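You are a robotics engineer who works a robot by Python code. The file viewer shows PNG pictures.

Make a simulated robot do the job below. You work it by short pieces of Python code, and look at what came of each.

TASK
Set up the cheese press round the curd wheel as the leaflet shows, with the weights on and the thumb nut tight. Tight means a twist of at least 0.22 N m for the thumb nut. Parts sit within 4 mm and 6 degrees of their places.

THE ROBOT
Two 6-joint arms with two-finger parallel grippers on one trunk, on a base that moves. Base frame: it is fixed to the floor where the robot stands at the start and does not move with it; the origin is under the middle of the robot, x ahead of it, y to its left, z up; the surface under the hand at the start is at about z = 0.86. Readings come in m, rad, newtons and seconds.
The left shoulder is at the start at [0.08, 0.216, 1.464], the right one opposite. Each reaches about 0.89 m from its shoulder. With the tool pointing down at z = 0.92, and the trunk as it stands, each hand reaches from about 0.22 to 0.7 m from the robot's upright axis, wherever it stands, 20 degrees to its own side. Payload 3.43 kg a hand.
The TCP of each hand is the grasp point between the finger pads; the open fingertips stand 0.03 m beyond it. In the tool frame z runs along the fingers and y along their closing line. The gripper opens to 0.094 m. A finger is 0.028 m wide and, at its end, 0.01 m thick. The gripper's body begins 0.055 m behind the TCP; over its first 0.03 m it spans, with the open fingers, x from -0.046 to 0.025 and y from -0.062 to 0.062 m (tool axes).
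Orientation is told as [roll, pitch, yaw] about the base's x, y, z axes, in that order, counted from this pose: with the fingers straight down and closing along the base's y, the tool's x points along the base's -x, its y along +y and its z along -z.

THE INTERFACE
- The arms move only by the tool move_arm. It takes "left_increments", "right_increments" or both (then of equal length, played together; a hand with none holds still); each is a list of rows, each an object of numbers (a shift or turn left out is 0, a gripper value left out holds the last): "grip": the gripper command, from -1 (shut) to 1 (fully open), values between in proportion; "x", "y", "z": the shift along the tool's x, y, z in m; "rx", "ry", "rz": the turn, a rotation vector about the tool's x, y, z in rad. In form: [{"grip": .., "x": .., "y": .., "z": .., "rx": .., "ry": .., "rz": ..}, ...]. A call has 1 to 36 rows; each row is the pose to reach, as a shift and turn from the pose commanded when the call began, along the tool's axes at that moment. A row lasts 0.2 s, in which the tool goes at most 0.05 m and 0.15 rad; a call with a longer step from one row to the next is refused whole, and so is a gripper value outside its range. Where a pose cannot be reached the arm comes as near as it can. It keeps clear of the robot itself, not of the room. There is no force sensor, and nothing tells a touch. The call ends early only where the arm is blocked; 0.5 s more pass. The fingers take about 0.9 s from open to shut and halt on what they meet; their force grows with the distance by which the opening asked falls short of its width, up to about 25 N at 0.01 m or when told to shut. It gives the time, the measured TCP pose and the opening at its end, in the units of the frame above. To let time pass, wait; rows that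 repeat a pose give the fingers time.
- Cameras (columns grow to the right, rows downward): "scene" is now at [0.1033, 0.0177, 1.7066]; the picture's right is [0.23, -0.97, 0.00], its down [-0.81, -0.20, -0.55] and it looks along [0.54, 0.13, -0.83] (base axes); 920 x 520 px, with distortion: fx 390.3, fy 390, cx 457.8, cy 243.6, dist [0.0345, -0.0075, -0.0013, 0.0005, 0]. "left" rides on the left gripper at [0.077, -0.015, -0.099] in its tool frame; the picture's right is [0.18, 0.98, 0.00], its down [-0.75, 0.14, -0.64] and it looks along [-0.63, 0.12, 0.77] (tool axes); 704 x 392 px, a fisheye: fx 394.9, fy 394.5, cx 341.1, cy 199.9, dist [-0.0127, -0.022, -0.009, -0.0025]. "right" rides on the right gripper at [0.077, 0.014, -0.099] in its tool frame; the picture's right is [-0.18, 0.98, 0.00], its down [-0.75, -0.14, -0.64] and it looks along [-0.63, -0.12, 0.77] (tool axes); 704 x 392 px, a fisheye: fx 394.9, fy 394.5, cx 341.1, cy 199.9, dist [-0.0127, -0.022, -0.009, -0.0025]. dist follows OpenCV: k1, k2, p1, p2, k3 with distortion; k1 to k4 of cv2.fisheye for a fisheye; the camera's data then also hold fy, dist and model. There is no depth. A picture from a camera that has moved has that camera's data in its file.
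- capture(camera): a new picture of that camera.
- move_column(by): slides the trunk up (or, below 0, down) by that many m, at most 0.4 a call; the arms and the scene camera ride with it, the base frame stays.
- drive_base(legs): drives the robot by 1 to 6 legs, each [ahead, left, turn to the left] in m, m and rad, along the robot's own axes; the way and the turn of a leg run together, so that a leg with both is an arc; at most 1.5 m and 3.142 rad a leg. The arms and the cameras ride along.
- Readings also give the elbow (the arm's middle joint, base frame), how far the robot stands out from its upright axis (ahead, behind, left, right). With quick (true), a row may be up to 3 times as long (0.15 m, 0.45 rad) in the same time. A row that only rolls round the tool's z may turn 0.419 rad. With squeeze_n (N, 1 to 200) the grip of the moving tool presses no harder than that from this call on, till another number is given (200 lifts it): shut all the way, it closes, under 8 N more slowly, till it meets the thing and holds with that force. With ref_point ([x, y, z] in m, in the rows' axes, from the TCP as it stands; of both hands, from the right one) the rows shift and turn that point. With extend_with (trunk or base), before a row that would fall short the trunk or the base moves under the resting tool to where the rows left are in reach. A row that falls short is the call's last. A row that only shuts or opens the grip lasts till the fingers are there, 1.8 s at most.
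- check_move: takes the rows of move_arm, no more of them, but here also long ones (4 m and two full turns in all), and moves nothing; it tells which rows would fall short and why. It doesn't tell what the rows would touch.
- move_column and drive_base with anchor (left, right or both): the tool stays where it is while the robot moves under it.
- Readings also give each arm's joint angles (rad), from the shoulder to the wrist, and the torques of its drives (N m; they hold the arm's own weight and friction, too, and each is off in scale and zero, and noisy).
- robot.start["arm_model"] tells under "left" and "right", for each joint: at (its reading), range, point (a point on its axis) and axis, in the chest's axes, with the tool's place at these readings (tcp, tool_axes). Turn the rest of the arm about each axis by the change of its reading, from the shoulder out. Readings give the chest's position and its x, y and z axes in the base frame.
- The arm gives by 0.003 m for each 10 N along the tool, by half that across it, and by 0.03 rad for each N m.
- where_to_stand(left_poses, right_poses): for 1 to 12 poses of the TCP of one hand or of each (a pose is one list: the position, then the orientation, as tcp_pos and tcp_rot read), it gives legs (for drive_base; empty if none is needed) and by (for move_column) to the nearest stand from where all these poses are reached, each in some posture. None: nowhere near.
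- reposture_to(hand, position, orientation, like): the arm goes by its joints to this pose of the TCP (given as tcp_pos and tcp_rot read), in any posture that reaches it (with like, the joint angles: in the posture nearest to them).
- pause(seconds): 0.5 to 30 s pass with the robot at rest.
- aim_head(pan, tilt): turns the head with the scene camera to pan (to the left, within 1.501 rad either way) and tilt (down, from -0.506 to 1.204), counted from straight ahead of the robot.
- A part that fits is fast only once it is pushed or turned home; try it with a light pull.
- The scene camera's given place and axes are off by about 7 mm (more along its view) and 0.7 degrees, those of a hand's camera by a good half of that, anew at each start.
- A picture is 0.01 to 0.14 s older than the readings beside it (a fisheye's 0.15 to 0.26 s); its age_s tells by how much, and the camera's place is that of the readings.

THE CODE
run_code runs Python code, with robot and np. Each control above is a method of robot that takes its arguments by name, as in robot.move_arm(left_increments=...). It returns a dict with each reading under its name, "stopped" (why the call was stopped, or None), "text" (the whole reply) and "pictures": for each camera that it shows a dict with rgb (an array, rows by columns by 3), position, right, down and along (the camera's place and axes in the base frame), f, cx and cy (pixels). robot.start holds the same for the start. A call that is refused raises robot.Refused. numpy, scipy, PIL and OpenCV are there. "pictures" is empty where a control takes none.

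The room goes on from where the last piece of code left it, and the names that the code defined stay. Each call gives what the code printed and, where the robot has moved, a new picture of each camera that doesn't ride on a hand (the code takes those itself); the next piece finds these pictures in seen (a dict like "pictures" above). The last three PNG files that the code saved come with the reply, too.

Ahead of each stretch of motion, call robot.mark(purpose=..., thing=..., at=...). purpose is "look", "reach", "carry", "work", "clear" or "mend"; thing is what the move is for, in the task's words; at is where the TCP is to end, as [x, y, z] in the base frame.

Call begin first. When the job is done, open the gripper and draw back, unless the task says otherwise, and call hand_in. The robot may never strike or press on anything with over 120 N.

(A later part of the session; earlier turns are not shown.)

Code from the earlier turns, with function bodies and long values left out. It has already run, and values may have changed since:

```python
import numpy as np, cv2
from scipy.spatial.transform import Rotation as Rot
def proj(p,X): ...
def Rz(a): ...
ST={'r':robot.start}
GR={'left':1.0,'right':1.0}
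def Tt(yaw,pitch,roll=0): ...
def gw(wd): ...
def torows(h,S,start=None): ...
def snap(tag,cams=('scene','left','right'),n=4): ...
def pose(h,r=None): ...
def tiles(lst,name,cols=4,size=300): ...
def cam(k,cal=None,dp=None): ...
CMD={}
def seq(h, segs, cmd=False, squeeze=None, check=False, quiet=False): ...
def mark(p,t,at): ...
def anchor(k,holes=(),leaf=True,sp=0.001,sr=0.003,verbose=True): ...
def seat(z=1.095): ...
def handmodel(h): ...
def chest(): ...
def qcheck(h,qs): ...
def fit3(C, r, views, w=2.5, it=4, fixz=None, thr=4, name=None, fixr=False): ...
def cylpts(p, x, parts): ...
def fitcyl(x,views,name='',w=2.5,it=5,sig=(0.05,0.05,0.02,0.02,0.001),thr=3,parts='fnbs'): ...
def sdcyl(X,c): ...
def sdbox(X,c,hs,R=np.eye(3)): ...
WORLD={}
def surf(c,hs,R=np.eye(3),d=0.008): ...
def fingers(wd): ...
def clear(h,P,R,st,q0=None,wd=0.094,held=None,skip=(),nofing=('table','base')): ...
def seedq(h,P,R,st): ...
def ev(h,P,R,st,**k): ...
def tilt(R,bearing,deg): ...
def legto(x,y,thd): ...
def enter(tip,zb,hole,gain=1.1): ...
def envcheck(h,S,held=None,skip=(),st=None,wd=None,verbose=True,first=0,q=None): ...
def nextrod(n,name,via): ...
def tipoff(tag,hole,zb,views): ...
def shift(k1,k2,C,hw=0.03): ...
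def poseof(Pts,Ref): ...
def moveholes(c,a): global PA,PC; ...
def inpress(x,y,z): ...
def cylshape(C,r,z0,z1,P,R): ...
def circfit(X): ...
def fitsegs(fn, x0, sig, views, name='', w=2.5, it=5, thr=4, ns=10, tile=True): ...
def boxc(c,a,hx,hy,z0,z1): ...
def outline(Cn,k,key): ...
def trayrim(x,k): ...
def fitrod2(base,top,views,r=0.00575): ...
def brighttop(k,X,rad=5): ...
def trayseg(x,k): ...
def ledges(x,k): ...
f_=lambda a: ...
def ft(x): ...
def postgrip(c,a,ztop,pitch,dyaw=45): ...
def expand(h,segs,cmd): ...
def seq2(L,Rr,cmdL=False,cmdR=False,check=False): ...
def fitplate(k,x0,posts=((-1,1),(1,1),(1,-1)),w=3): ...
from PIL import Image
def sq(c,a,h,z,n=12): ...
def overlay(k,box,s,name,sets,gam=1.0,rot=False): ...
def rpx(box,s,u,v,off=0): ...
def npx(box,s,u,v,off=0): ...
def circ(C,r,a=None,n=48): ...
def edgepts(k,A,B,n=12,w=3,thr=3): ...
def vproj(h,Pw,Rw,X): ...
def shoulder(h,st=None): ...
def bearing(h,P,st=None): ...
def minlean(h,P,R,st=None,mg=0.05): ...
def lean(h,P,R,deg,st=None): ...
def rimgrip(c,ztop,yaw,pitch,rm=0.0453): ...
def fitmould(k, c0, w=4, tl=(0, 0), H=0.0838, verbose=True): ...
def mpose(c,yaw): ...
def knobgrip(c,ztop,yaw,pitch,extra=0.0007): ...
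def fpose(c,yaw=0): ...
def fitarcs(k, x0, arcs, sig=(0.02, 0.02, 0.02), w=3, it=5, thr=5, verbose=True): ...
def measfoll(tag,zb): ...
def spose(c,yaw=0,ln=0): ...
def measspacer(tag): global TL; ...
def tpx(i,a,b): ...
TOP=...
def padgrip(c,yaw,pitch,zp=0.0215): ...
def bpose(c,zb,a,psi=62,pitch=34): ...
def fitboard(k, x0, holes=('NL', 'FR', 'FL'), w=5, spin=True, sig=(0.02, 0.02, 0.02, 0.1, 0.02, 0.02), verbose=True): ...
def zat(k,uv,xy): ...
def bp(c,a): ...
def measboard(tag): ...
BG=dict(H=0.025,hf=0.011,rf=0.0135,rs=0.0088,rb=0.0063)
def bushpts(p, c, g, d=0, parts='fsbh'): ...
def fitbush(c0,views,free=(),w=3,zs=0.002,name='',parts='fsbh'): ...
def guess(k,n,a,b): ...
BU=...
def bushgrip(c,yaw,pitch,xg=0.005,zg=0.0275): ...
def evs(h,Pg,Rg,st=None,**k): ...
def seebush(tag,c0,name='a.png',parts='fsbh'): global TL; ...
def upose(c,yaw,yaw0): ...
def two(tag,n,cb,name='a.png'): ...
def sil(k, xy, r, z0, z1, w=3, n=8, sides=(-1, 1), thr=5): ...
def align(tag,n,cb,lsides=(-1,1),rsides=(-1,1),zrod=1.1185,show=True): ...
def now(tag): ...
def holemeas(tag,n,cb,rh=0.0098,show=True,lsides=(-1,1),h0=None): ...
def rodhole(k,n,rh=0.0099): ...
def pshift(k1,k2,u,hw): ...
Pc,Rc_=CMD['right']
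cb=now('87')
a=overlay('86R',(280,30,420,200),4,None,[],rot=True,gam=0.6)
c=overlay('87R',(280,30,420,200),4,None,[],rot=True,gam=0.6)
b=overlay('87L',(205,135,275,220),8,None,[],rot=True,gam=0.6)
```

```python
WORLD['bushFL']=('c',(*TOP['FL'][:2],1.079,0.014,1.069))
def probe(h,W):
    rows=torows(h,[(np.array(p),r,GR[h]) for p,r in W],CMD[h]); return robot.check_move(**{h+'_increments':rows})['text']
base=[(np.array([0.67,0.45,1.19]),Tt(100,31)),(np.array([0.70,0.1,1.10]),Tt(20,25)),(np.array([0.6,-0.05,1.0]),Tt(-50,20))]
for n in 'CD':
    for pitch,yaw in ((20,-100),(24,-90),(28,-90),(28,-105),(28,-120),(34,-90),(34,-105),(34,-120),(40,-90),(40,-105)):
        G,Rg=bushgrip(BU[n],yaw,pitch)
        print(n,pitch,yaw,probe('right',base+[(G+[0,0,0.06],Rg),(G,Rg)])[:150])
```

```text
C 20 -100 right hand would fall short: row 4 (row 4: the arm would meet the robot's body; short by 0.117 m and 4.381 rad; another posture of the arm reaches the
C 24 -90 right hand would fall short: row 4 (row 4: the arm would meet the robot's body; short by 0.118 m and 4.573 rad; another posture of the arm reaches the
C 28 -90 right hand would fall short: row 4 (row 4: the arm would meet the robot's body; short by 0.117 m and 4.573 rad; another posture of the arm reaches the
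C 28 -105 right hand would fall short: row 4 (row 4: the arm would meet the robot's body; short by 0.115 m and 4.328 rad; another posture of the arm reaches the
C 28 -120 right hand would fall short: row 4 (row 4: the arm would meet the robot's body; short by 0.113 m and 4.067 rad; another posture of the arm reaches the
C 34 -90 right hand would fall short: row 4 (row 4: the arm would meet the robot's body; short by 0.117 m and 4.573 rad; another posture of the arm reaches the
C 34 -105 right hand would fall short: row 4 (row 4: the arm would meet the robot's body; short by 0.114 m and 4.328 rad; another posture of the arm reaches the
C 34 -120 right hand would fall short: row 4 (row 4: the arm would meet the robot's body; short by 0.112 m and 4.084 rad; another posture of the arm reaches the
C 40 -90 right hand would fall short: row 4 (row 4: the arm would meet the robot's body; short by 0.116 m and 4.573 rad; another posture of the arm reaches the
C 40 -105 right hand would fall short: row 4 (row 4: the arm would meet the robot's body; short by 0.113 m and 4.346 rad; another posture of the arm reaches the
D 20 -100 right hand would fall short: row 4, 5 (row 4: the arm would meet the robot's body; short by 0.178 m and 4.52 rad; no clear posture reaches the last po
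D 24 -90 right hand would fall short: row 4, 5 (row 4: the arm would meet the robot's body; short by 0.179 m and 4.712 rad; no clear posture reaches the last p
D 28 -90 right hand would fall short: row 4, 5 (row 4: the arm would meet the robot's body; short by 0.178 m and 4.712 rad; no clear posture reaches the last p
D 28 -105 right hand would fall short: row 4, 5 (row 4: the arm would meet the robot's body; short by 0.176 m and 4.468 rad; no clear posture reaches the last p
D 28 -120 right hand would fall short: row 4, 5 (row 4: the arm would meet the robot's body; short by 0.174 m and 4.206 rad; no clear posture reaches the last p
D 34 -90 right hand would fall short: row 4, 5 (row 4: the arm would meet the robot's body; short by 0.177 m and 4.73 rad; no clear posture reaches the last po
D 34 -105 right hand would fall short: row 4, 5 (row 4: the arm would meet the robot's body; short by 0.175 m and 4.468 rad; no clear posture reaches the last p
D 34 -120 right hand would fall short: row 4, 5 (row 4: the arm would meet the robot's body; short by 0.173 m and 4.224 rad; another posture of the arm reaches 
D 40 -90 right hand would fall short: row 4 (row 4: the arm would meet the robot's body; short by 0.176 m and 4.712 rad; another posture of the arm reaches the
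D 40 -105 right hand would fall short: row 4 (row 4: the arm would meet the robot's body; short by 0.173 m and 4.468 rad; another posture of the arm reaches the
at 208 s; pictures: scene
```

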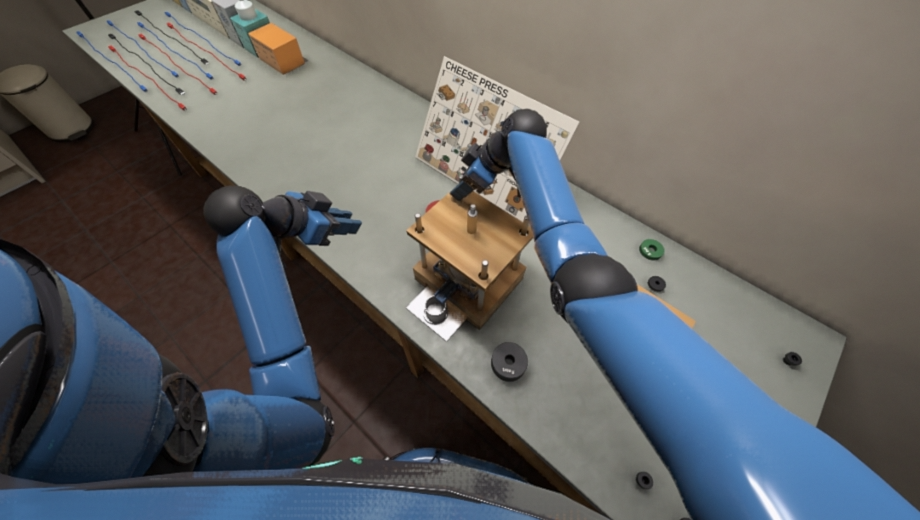

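```python
def torows(h,S,start=None):
    P,R=start if start is not None else pose(h); rows=[]; pv=np.zeros(3)
    for p,r,g in S:
        d=R.T@(p-P); rv=Rot.from_matrix(R.T@r).as_rotvec(); a=np.linalg.norm(rv)
        ax=rv/a if a>1e-6 else (pv/np.linalg.norm(pv) if np.linalg.norm(pv)>1e-6 else np.array([0,0,1.]))
        rv=min((ax*(a+2*np.pi*k) for k in (-2,-1,0,1,2)),key=lambda v:np.linalg.norm(v-pv)); pv=rv
        rows.append(dict(x=float(d[0]),y=float(d[1]),z=float(d[2]),rx=float(rv[0]),ry=float(rv[1]),rz=float(rv[2]),grip=float(np.clip(g,-1,1))))
    return rows
base=[(np.array([0.67,0.45,1.19]),Tt(100,31)),(np.array([0.70,0.1,1.10]),Tt(20,25)),(np.array([0.6,-0.02,1.0]),Tt(-50,20))]
for n in 'CD':
    for pitch,yaw in ((20,-100),(24,-90),(28,-90),(28,-105),(28,-120),(34,-90),(34,-105),(34,-120),(40,-90),(40,-105),(44,-95),(44,-110)):
        G,Rg=bushgrip(BU[n],yaw,pitch)
        print(n,pitch,yaw,probe('right',base+[(G+[0,0.02,0.05],Rg),(G,Rg)])[:150])
```

```text
C 20 -100 every row is in reach
C 24 -90 every row is in reach
C 28 -90 every row is in reach
C 28 -105 every row is in reach
C 28 -120 right hand would fall short: row 4 (row 4: joint 5 at its end (1 is at the shoulder); short by 0.015 m and 0.14 rad; another posture of the arm reache
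C 34 -90 every row is in reach
C 34 -105 right hand would fall short: row 4 (row 4: joint 5 at its end (1 is at the shoulder); short by 0.006 m and 0.052 rad; another posture of the arm reach
C 34 -120 right hand would fall short: row 4 (row 4: joint 5 at its end (1 is at the shoulder); short by 0.056 m and 0.506 rad; another posture of the arm reach
C 40 -90 every row is in reach
C 40 -105 right hand would fall short: row 4 (row 4: joint 5 at its end (1 is at the shoulder); short by 0.041 m and 0.314 rad; another posture of the arm reach
C 44 -95 right hand would fall short: row 4 (row 4: joint 5 at its end (1 is at the shoulder); short by 0.026 m and 0.175 rad; another posture of the arm reach
C 44 -110 right hand would fall short: row 4, 5 (row 4: joint 5 at its end (1 is at the shoulder); short by 0.061 m and 0.524 rad; another posture of the arm re
D 20 -100 right hand would fall short: row 4, 5 (row 4: the arm would meet the robot's body; short by 0.05 m and 0.192 rad; no clear posture reaches the last po
D 24 -90 right hand would fall short: row 4, 5 (row 4: the arm would meet the robot's body; short by 0.038 m and 0.122 rad; no clear posture reaches the last p
D 28 -90 right hand would fall short: row 4, 5 (row 4: the arm would meet the robot's body; short by 0.02 m and 0.07 rad; no clear posture reaches the last pos
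D 28 -105 right hand would fall short: row 4, 5 (row 4: the arm would meet the robot's body; short by 0.016 m and 0.07 rad; no clear posture reaches the last po
D 28 -120 right hand would fall short: row 4, 5 (row 4: the arm would meet the robot's body; short by 0.013 m and 0.07 rad; no clear posture reaches the last po
D 34 -90 right hand would fall short: row 5 (row 5: the arm would meet the robot's body; short by 0.028 m and 0.0 rad; no clear posture reaches the last pose f
D 34 -105 right hand would fall short: row 5 (row 5: the arm would meet the robot's body; short by 0.022 m and 0.0 rad; no clear posture reaches the last pose f
D 34 -120 right hand would fall short: row 5 (row 5: the arm would meet the robot's body; short by 0.006 m and 0.0 rad; another posture of the arm reaches the l
D 40 -90 every row is in reach
D 40 -105 every row is in reach
D 44 -95 every row is in reach
D 44 -110 every row is in reach
at 208 s; pictures: scene
```

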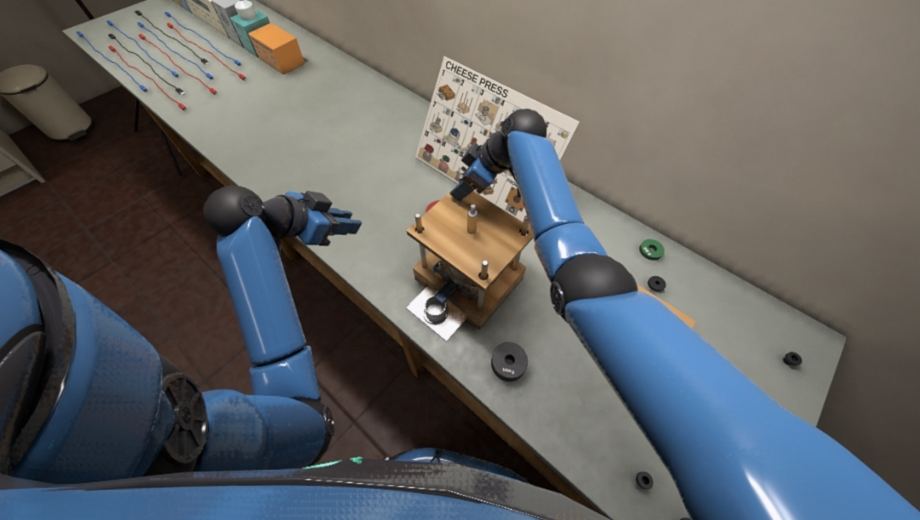

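```python
Pc,Rc_=CMD['right']
GB,RB=bushgrip(BU['B'],-12,27); HB=GB-RB[:,2]*0.045
SG=[('p',[(Pc+[0.008,-0.025,0.075],Rc_),(np.array([0.76,0.30,1.17]),Tt(75,30)),(np.array([0.86,-0.15,1.02]),Tt(0,27),gw(0.046)),(HB,RB)],dict(blend=[0.025,0.08,0.08],v=0.047)),('w',1)]
S=seq('right',SG+[('p',[(GB,RB)])],cmd=True,check=True); envcheck('right',S,first=1)
```

```text
25 rows: every row is in reach
clearance 11 34 56 67 51 48 62 83 107 138 172 161 148 134 121 107 97 103 69 44 37 37 26 10 10 min 9.9 ('bushB:fing/held', 24)
at 208 s; pictures: scene
```

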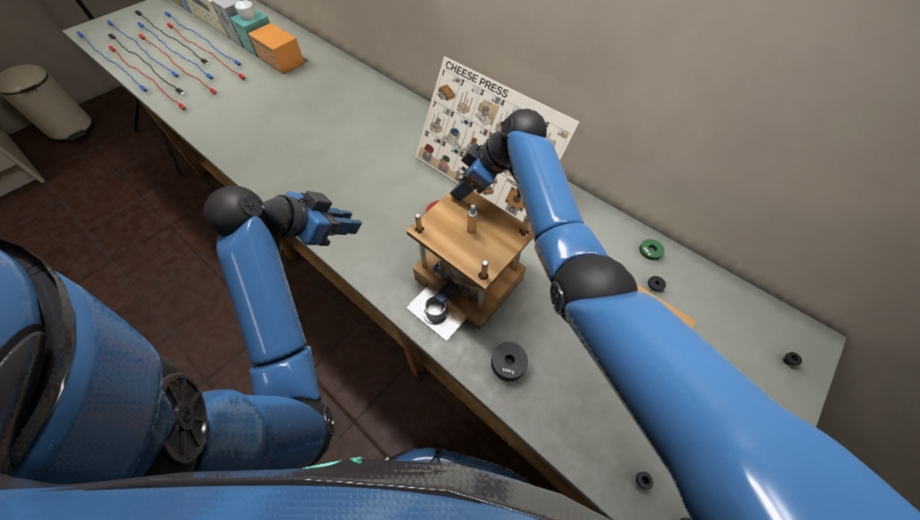

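```python
mark('reach','bush',GB)
seq('right',SG,cmd=True)
snap('88'); anchor('88S'); anchor('88L'); TL=[]
xa=fitbush(BU['B'],['88R'],w=6,zs=0.001,name='B')
overlay('88R',(200,0,500,200),3,'b.png',[(bushpts(cam('88R'),xa,BG)[0],(255,0,255))],rot=True,gam=0.7)
def allrodholes(tag,names):
    global TL
    TL=[]; out={}
    for n in names:
        M=[rodhole(tag+'L',n),rodhole(tag+'S',n)]; A=np.array([m[0] for m in M]); b=np.array([m[1] for m in M]); out[n]=np.linalg.solve(A,b); print('  ->',n,np.round(out[n]*1000,2))
    tiles(TL,'a.png',6,250); return out
RH=allrodholes('88',('NL','FR','NR'))
```

```text
right 22 rows t 212.7 at [ 0.8772 -0.2631  0.9447] err mm [-0.5 -2.   0.4] rot mrad [ 0.2  2.4 -1. ] w 0.0462 tq [-0.29, 16.14, -0.3, 7.42, -0.03, 0.49, -0.06] chest z 1.503
88S anchored on 18 [] [ 0.   0.1  0.1 -0.3  0.1  0. ] res px 0.05
88L anchored on 6 [] [ 0.4 -0.1  0.6 -0.1  2.  -0.8] res px 0.15
B [ 0.9076 -0.2677  0.881 ] rms 0.22 [73]
88L NL dir [0.31 0.95] rod-hole 0.49 rod w 11.64
88S NL dir [-0.77  0.64] rod-hole 0.18 rod w 12.01
  -> NL [0.16 0.47]
88L FR dir [0.54 0.84] rod-hole 1.11 rod w 11.46
88S FR dir [-0.42  0.91] rod-hole 0.34 rod w 12.05
  -> FR [0.86 0.76]
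88L NR dir [0.71 0.7 ] rod-hole 1.01 rod w 11.58
88S NR dir [-0.54  0.84] rod-hole -0.59 rod w 11.97
  -> NR [1.28 0.14]
at 213 s; pictures: scene, b.png, a.png
```

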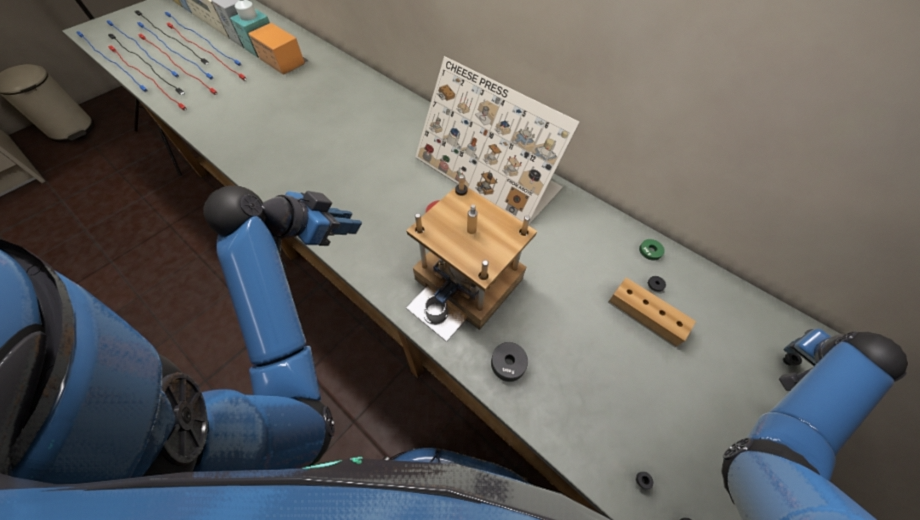

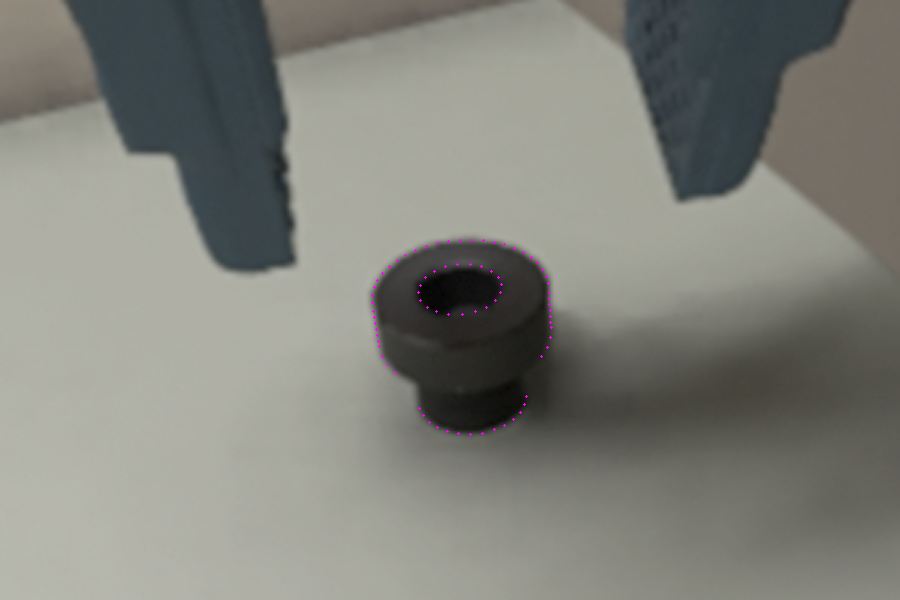

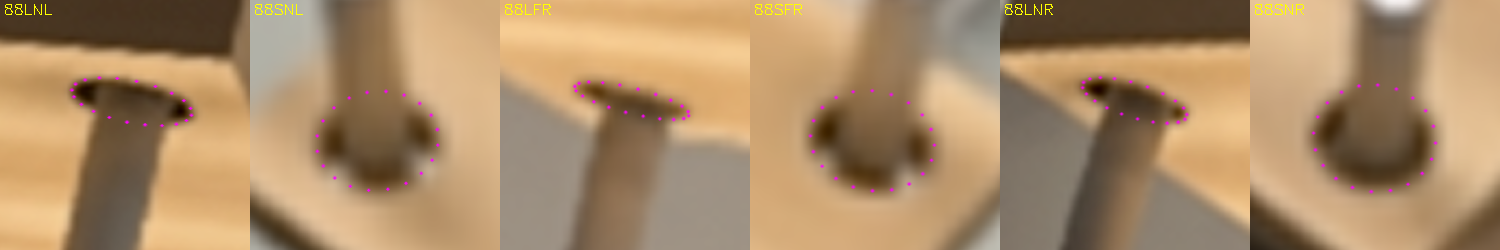

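```python
def approach_bush(tag,c,yaw,pitch):
    G,Rg=bushgrip(c,yaw,pitch,xg=0.0055,zg=0.027); e=(pose('right')[0]-CMD['right'][0])*0.5
    seq('right',[('p',[(G-e-Rg[:,2]*0.018,Rg,gw(0.044)),(G-e,Rg,gw(0.039))],dict(v=0.018,blend=0.008)),('w',1)],cmd=True)
    return seebush(tag,c)
xa=approach_bush('89',xa[:3]+[-0.001,0,0.001],-12,27)
```

```text
right 5 rows t 214.3 at [ 0.9    -0.2666  0.9065] err mm [ 0.4 -1.4  2.6] rot mrad [-0.1  3.5  0.8] w 0.0391 tq [-0.01, 17.75, -0.34, 6.79, -0.03, 0.48, -0.03] chest z 1.503
bush [ 0.9079 -0.2681  0.8825] rms 0.32 [68]
flange centre in tool [ 5.7  0.2 29.1]
at 214 s; pictures: scene, a.png
```

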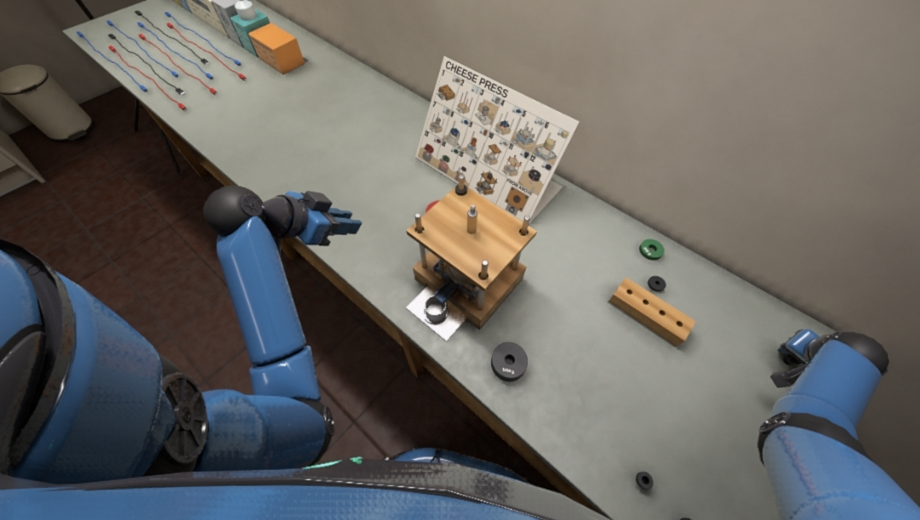

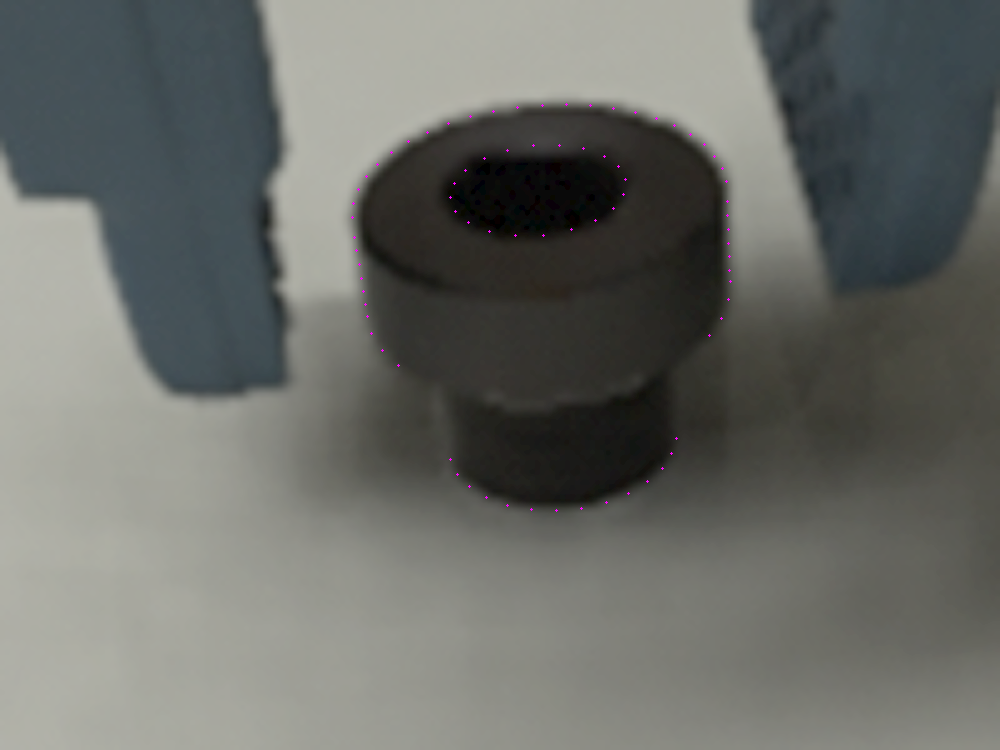

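```python
Pc,Rc_=CMD['right']
seq('right',[('p',[(Pc+Rc_@[0,0.0002,0.0016],Rc_,gw(0.034))]),('g',-1),('w',1)],cmd=True,squeeze=12)
xa=seebush('90',xa,parts='fbh')
P_,R_=pose('right'); relb=xa[:3]-P_; WORLD.pop('bushB',None)
held=cylshape(xa[:3],0.014,xa[2]-0.0235,xa[2],P_,R_)
RCM=CMD['right'][1]
def upose(c,yaw,yaw0): Rr=Rz(np.radians(yaw-yaw0)); return (np.array(c,float)-Rr@relb,Rr@RCM)
# the left hand as an obstacle
Pl,Rl=pose('left'); WORLD['lhand']=('b',Pl+Rl@[0,0,-0.045],np.array([0.03,0.052,0.078]),Rl)
T_=TOP['NL']; YN=66
SG=[('p',[upose(xa[:3]+[-0.004,0.004,0.05],-12,-12),upose((0.76,0.10,1.12),22,-12),upose((0.62,0.27,1.19),50,-12),upose((0.535,0.40,1.18),YN,-12),upose(np.r_[T_[:2],1.165],YN,-12),upose(np.r_[T_[:2],1.1185+0.0235+0.007],YN,-12)],dict(blend=[0.03,0.08,0.06,0.03,0.008],v=0.046)),('w',1)]
S=seq('right',SG,cmd=True,check=True); envcheck('right',S,held=held,wd=0.027,first=1)
print([evs('right',*upose(np.r_[T_[:2],z],YN,-12),wd=0.04,skip=('rNL','board')) for z in (1.15,1.08)])
```

```text
right 3 rows t 215.7 at [ 0.8999 -0.2656  0.9039] err mm [-0.5 -0.5  1.4] rot mrad [-0.7  5.6  1. ] w 0.0266 tq [0.02, 17.21, -0.47, 6.67, -0.02, 0.46, -0.01] chest z 1.503
bush [ 0.9061 -0.267   0.8821] rms 0.23 [46]
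flange centre in tool [ 6.1 -0.1 26.4]
23 rows: every row is in reach
clearance 106 142 126 103 90 99 118 138 158 178 180 146 111 81 63 58 58 35 36 37 23 9 9 min 9.3 ('rNL:fing/held', 21)
['0.38/49(J2 0.60,y42,J4 1.49)', '0.56/39(J2 0.54,y42,J4 1.38)']
at 216 s; pictures: scene, a.png
```

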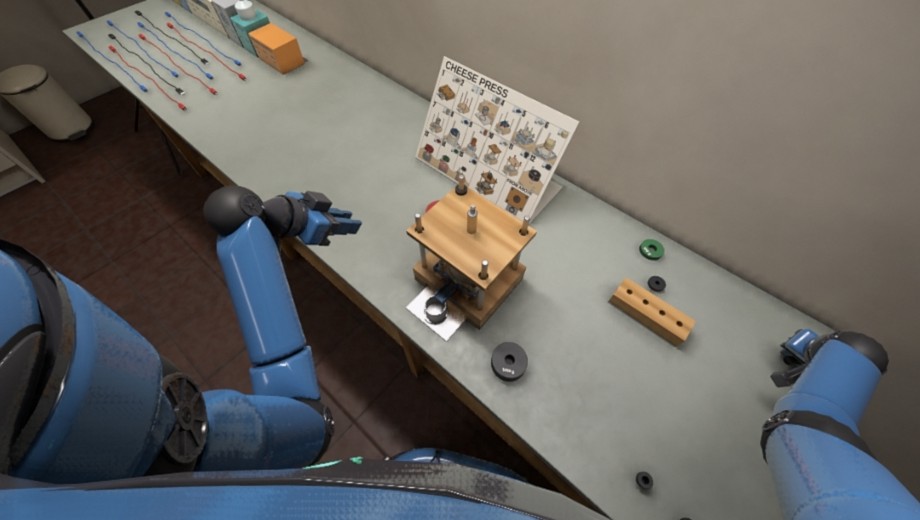

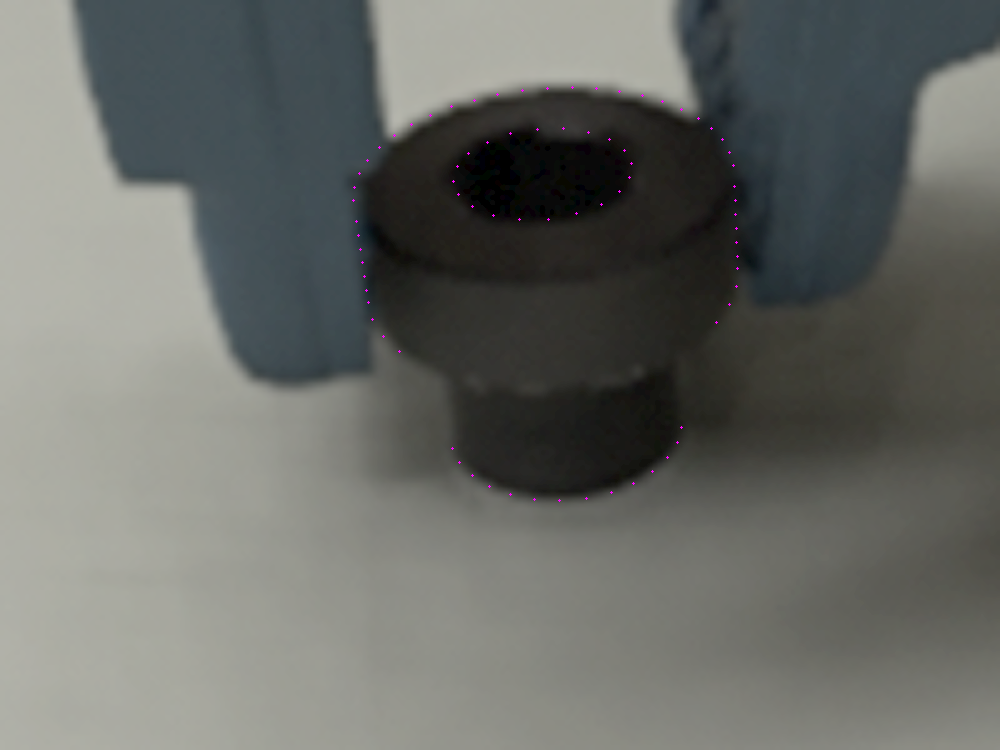

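```python
SG=[('p',[upose(xa[:3]+[-0.004,0.004,0.05],-12,-12),upose((0.76,0.10,1.12),22,-12),upose((0.62,0.27,1.19),50,-12),upose((0.535,0.40,1.18),YN,-12),upose(np.r_[T_[:2],1.165],YN,-12)],dict(blend=[0.03,0.08,0.06,0.03],v=0.046)),('p',[upose(np.r_[T_[:2],1.1185+0.0235+0.007],YN,-12)],dict(v=0.01)),('w',1)]
mark('carry','bush',upose(np.r_[T_[:2],1.08],YN,-12)[0])
seq('right',SG,cmd=True)
cb=now('91'); print(cb); d=align('91','NL',cb)
```

```text
right 26 rows t 221.0 at [0.5286 0.4704 1.1713] err mm [ 1.7 -1.1  0.5] rot mrad [-2.1 -2.9 -2.3] w 0.0266 tq [0.04, 18.64, -0.34, 6.55, -0.02, 0.62, -0.04] chest z 1.503
[0.5314 0.4763 1.1495]
91R dir [-0.86  0.52] bush {-1: np.float64(-9.08), 1: np.float64(9.7)} rod {-1: nan, 1: nan} bush-rod nan
91L dir [0.32 0.95] bush {-1: np.float64(-10.08), 1: np.float64(8.25)} rod {-1: np.float64(-4.41), 1: np.float64(6.99)} bush-rod -2.61
bush - rod mm [nan nan]  model [ 1.8 -1. ]
at 221 s; pictures: scene, a.png
```

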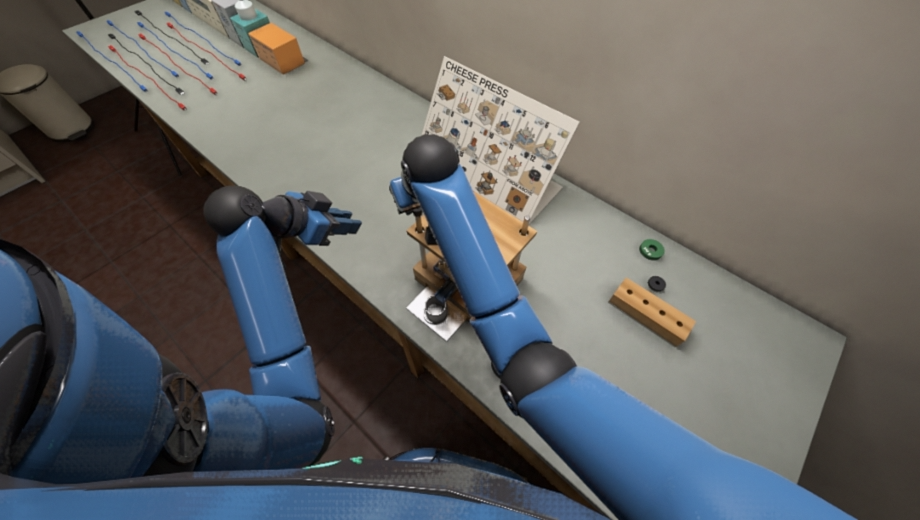

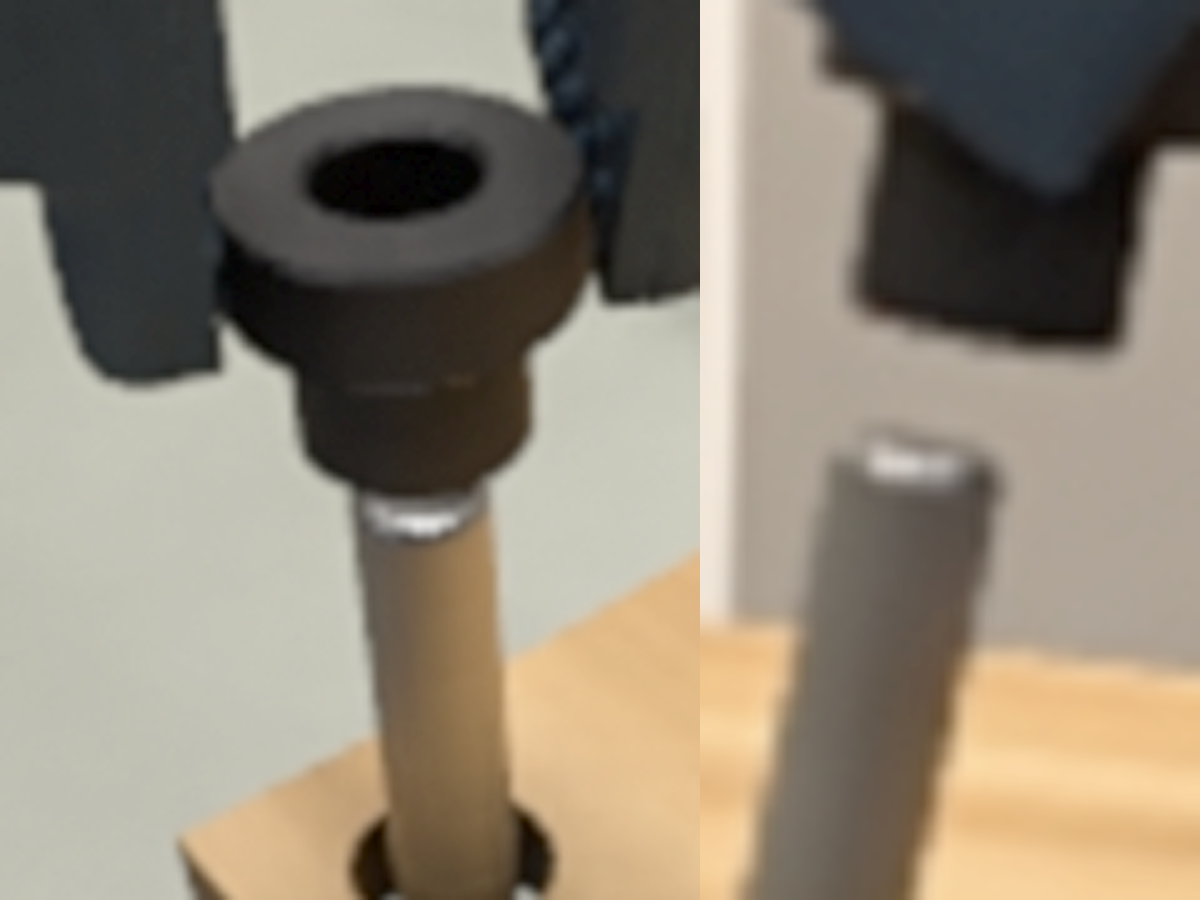

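```python
_sil=sil
def sil(k,xy,r,z0,z1,w=3,n=8,sides=(-1,1),thr=5):
    if k[-1]=='R': w=max(w,7)
    return _sil(k,xy,r,z0,z1,w=w,n=n,sides=sides,thr=thr)
d=align('91','NL',cb,show=False)
```

```text
91R dir [-0.86  0.52] bush {-1: np.float64(-9.09), 1: np.float64(9.73)} rod {-1: np.float64(-7.27), 1: np.float64(4.24)} bush-rod -0.24
91L dir [0.32 0.95] bush {-1: np.float64(-10.08), 1: np.float64(8.25)} rod {-1: np.float64(-4.41), 1: np.float64(6.99)} bush-rod -2.61
bush - rod mm [-1.14 -2.37]  model [ 1.8 -1. ]
at 221 s; pictures: none, as the robot has not moved
```

```python
Pc,Rc_=CMD['right']
seq('right',[('p',[(Pc+[-d[0],-d[1],-0.0045],Rc_)],dict(v=0.003)),('w',1)],cmd=True)
relb=relb+R_@pose('right')[1].T@np.array([-0.0015,-0.0022,0.001])
cb=now('92'); print(cb); d=align('92','NL',cb)
```

```text
right 4 rows t 221.9 at [0.5282 0.4728 1.1673] err mm [ 0.2 -1.   1. ] rot mrad [-2.6 -1.6 -2.8] w 0.0266 tq [-0.4, 18.03, -0.36, 6.93, -0.06, 0.62, -0.02] chest z 1.503
[0.5295 0.4765 1.1466]
92R dir [-0.85  0.52] bush {-1: np.float64(-8.01), 1: np.float64(10.13)} rod {-1: np.float64(-5.29), 1: np.float64(6.29)} bush-rod 0.27
92L dir [0.32 0.95] bush {-1: nan, 1: nan} rod {-1: np.float64(-4.75), 1: np.float64(6.81)} bush-rod nan
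bush - rod mm [nan nan]  model [-0.1 -0.8]
at 222 s; pictures: scene, a.png
```

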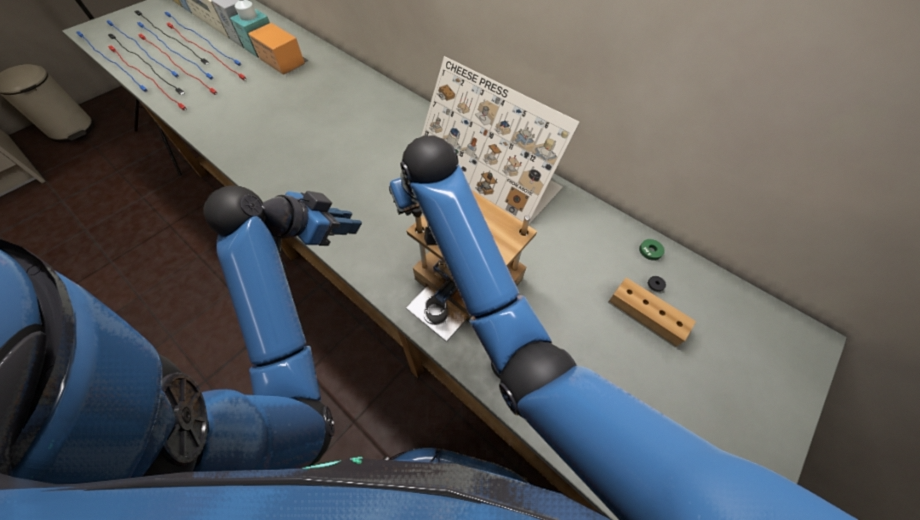

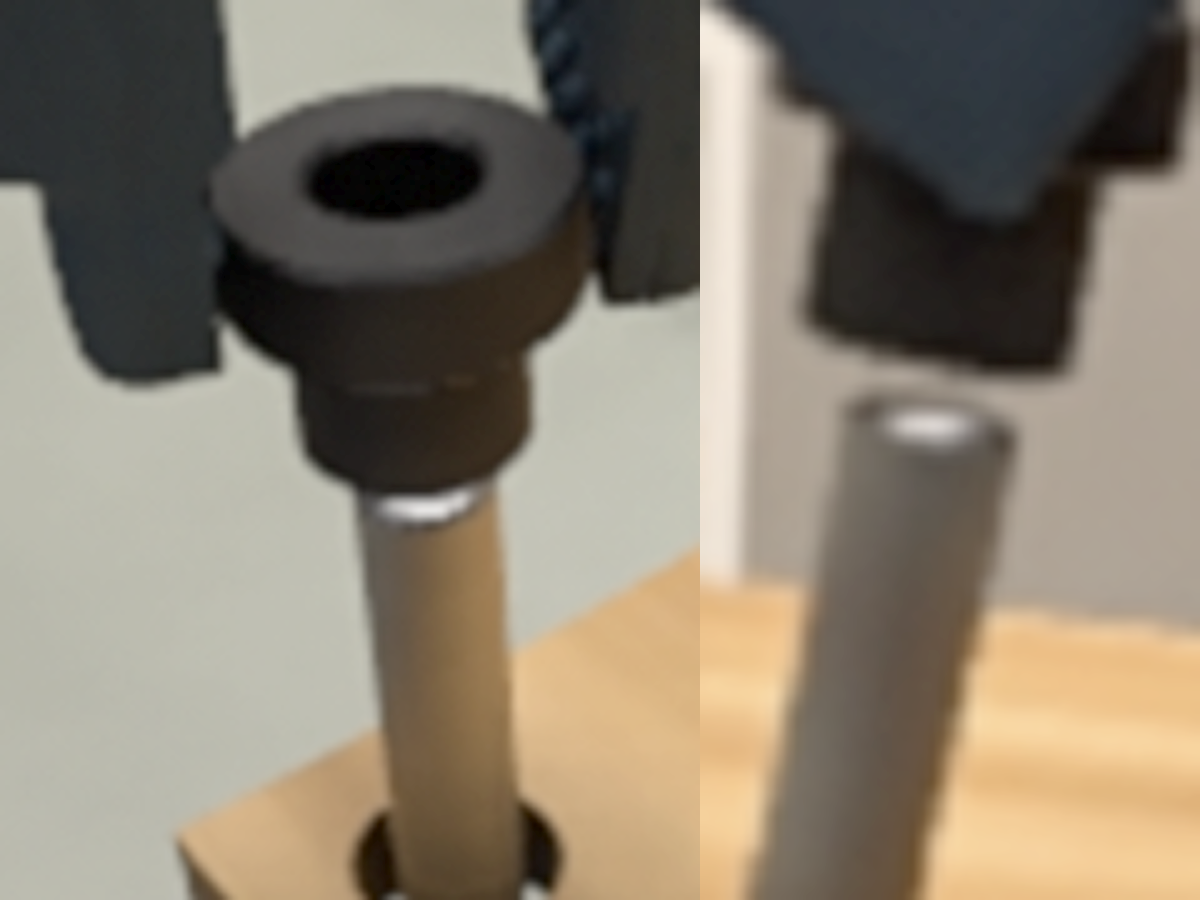

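```python
def sil(k,xy,r,z0,z1,w=3,n=8,sides=(-1,1),thr=5):
    if k[-1]=='R': w=max(w,7)
    if k[-1]=='L' and r>0.008: w=max(w,5)
    return _sil(k,xy,r,z0,z1,w=w,n=n,sides=sides,thr=thr)
tq0=np.array(ST['r']['right_joint torques']); e0=pose('right')[0]-CMD['right'][0]
Pc,Rc_=CMD['right']
seq('right',[('p',[(Pc+[0,0,-0.012],Rc_)],dict(v=0.005))],cmd=True)
dt=np.array(ST['r']['right_joint torques'])-tq0; print(np.round(dt,2))
if abs(dt[3])<0.7 and abs(dt[5])<0.3:
    Pc,Rc_=CMD['right']
    seq('right',[('p',[(Pc+[0,0,-0.036],Rc_)],dict(v=0.012)),('w',1)],cmd=True)
    print(np.round(np.array(ST['r']['right_joint torques'])-tq0,2))
cb=now('93'); print(cb)
def look2(tag,n,cb):
    u=np.round(proj(cam(tag+'L'),np.r_[TOP[n][:2],cb[2]-0.012])).astype(int); u=np.maximum(u,[35,42])
    a=overlay(tag+'R',(280,30,420,200),5,None,[],rot=True,gam=0.6); b=overlay(tag+'L',(u[0]-35,u[1]-42,u[0]+35,u[1]+43),10,None,[],rot=True,gam=0.6); Image.fromarray(np.hstack([a,b])).save('b.png')
look2('93','NL',cb)
```

```text
right 4 rows t 223.0 at [0.5278 0.4741 1.1551] err mm [-0.2  0.2  0.8] rot mrad [-5.1 -0.7 -1.7] w 0.0264 tq [-0.15, 17.96, -0.55, 6.67, -0.01, 0.78, -0.06] chest z 1.503
[ 0.25 -0.07 -0.19 -0.26  0.05  0.16 -0.04]
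right 6 rows t 224.7 at [0.5276 0.4732 1.1201] err mm [-0.5 -0.7  1.8] rot mrad [-3.8 -1.5 -2.4] w 0.0264 tq [0.63, 18.93, -0.43, 6.97, 0.03, 1.01, -0.08] chest z 1.503
[ 1.03  0.9  -0.07  0.04  0.09  0.39 -0.06]
[0.5288 0.4768 1.0993]
at 225 s; pictures: scene, b.png
```

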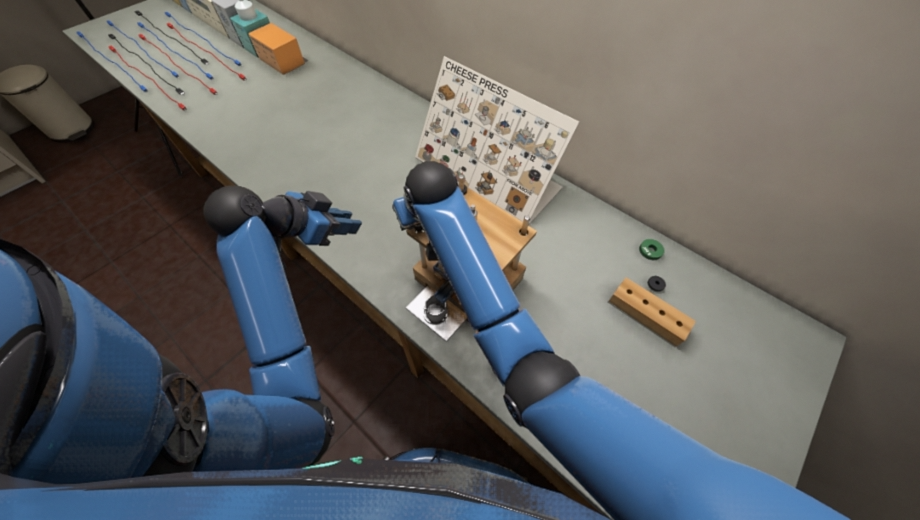

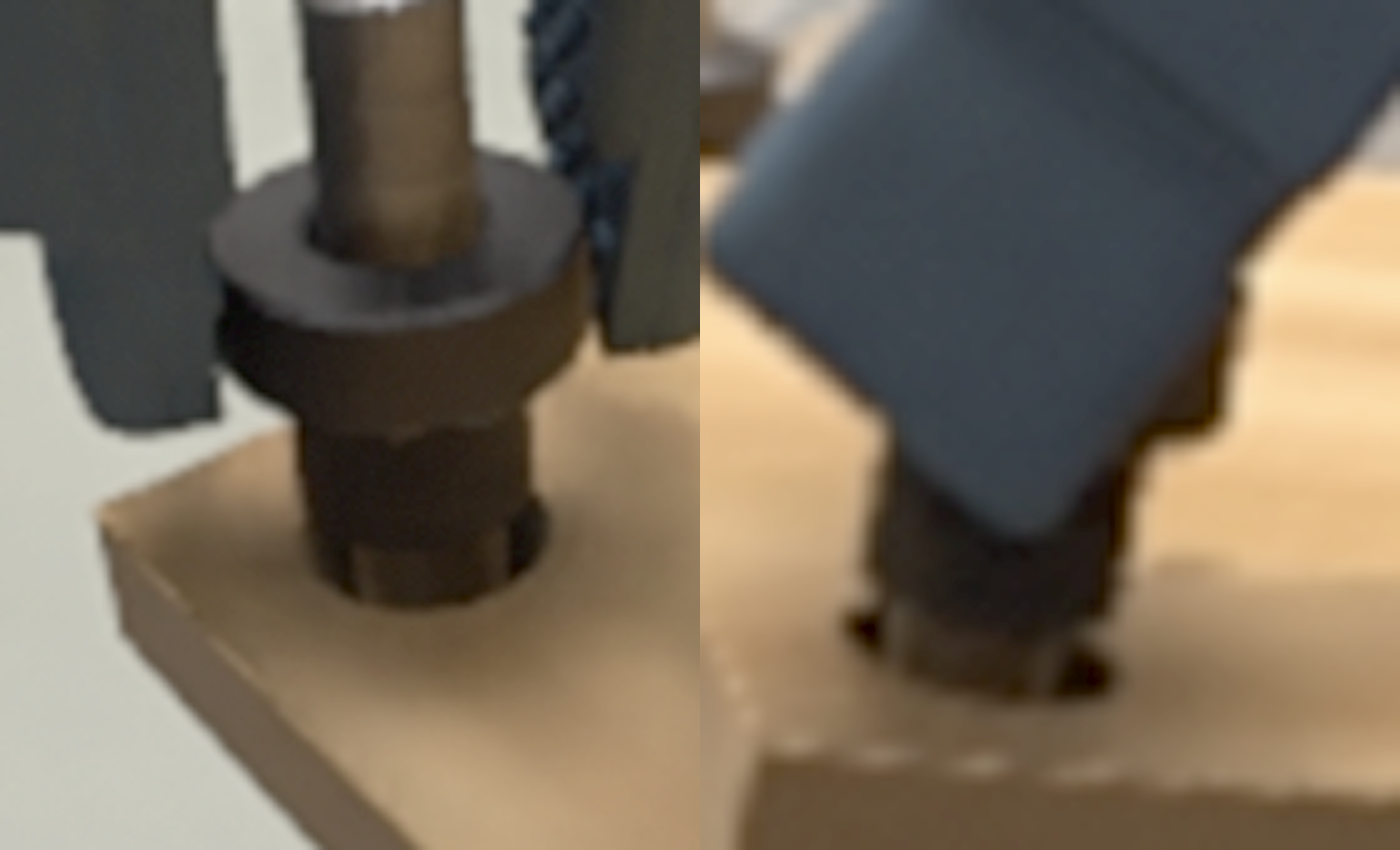

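```python
Pc,Rc_=CMD['right']
seq('right',[('p',[(Pc+[0.0002,-0.0011,-0.002],Rc_),(Pc+[0.0002,-0.0011,-0.0145],Rc_)],dict(v=0.004,blend=0.001)),('w',1)],cmd=True)
print(np.round(np.array(ST['r']['right_joint torques'])-tq0,2))
cb=now('94'); print(cb); look2('94','NL',cb)
print('stud',pshift('93L','94L',proj(cam('94L'),(0.599,0.3935,1.135)),10))
```

```text
right 6 rows t 226.0 at [0.5269 0.4733 1.1042] err mm [-1.4  0.6  0.4] rot mrad [-3.3 -0.8 -2. ] w 0.0264 tq [0.17, 17.48, -0.44, 6.92, -0.12, 0.56, -0.05] chest z 1.503
[ 0.57 -0.55 -0.08 -0.01 -0.06 -0.06 -0.03]
[0.5281 0.477  1.0834]
stud [ -4.14 -15.2 ]
at 226 s; pictures: scene, b.png
```

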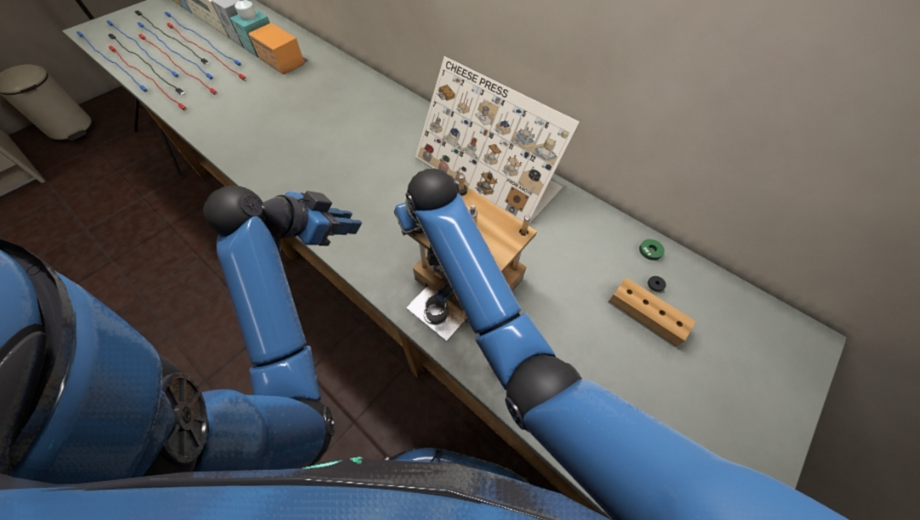

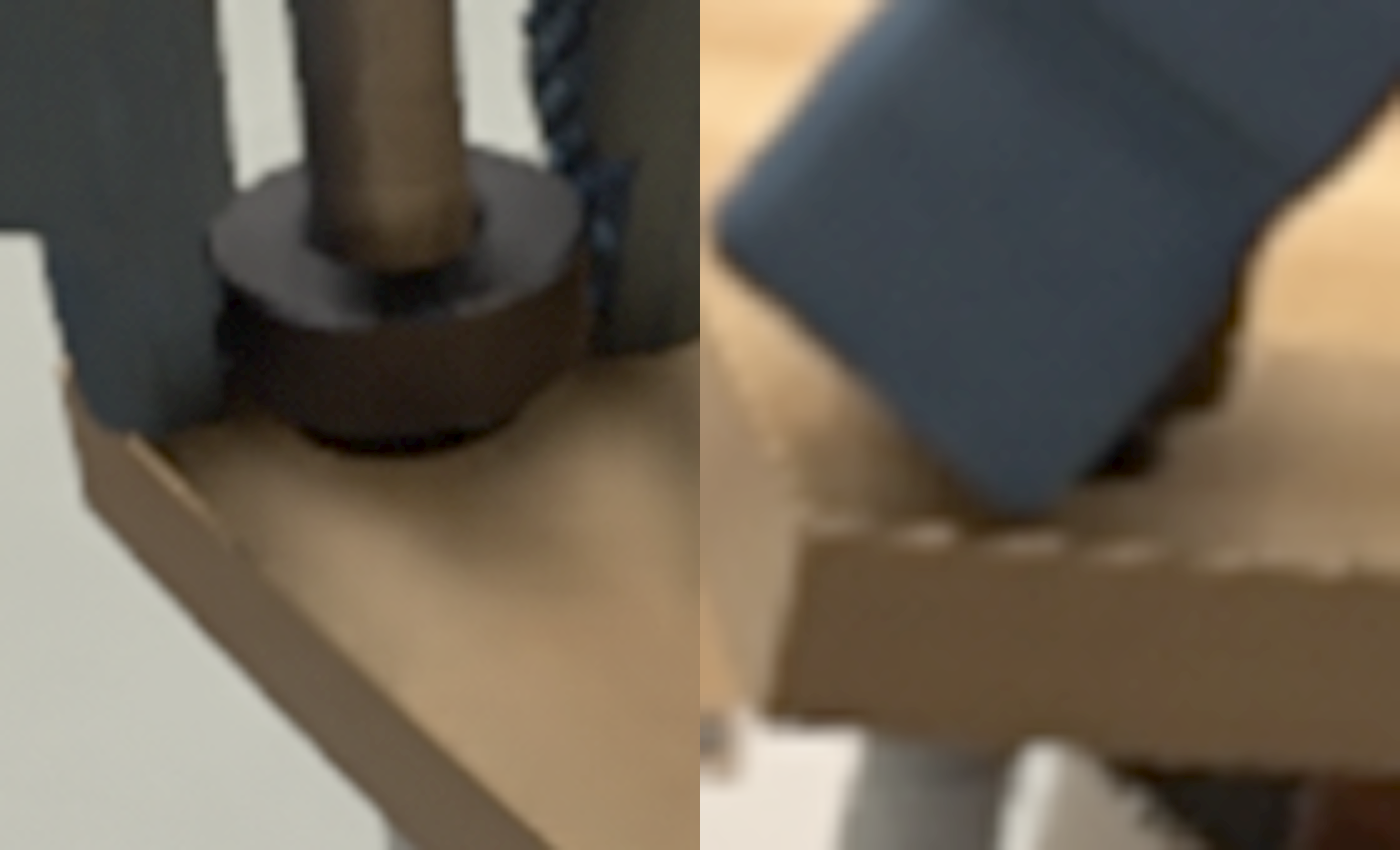

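```python
mark('clear','bush',CMD['right'][0]+[0,0,0.07])
seq('right',[('g',gw(0.04))],cmd=True)
cb=now('95'); look2('95','NL',cb)
WORLD['bushNL']=('c',(*TOP['NL'][:2],1.079,0.014,1.069))
Pc,Rc_=CMD['right']
GC,RC=bushgrip(BU['C'],-85,27); HC=GC-RC[:,2]*0.045
SG=[('p',[(Pc+[-0.012,-0.025,0.075],Rc_),(np.array([0.57,0.22,1.165]),Tt(45,30)),(np.array([0.60,0.05,1.03]),Tt(-15,25)),(np.array([0.52,-0.05,0.975]),Tt(-70,26),gw(0.046)),(HC,RC)],dict(blend=[0.025,0.06,0.08,0.05],v=0.047,wv=0.14)),('w',1)]
S=seq('right',SG+[('p',[(GC,RC)])],cmd=True,check=True); envcheck('right',S,first=1)
```

```text
right 1 rows t 226.8 at [0.527  0.4734 1.1041] err mm [-1.3  0.7  0.3] rot mrad [-3.1 -0.4 -2.1] w 0.0404 tq [-0.05, 17.57, -0.21, 7.07, -0.11, 0.49, -0.04] chest z 1.503
28 rows: every row is in reach
clearance 11 31 33 31 23 19 51 77 86 104 124 144 156 158 159 161 155 136 118 100 82 62 44 37 37 26 10 10 min 9.9 ('bushC:fing/held', 27)
at 227 s; pictures: scene, b.png
```

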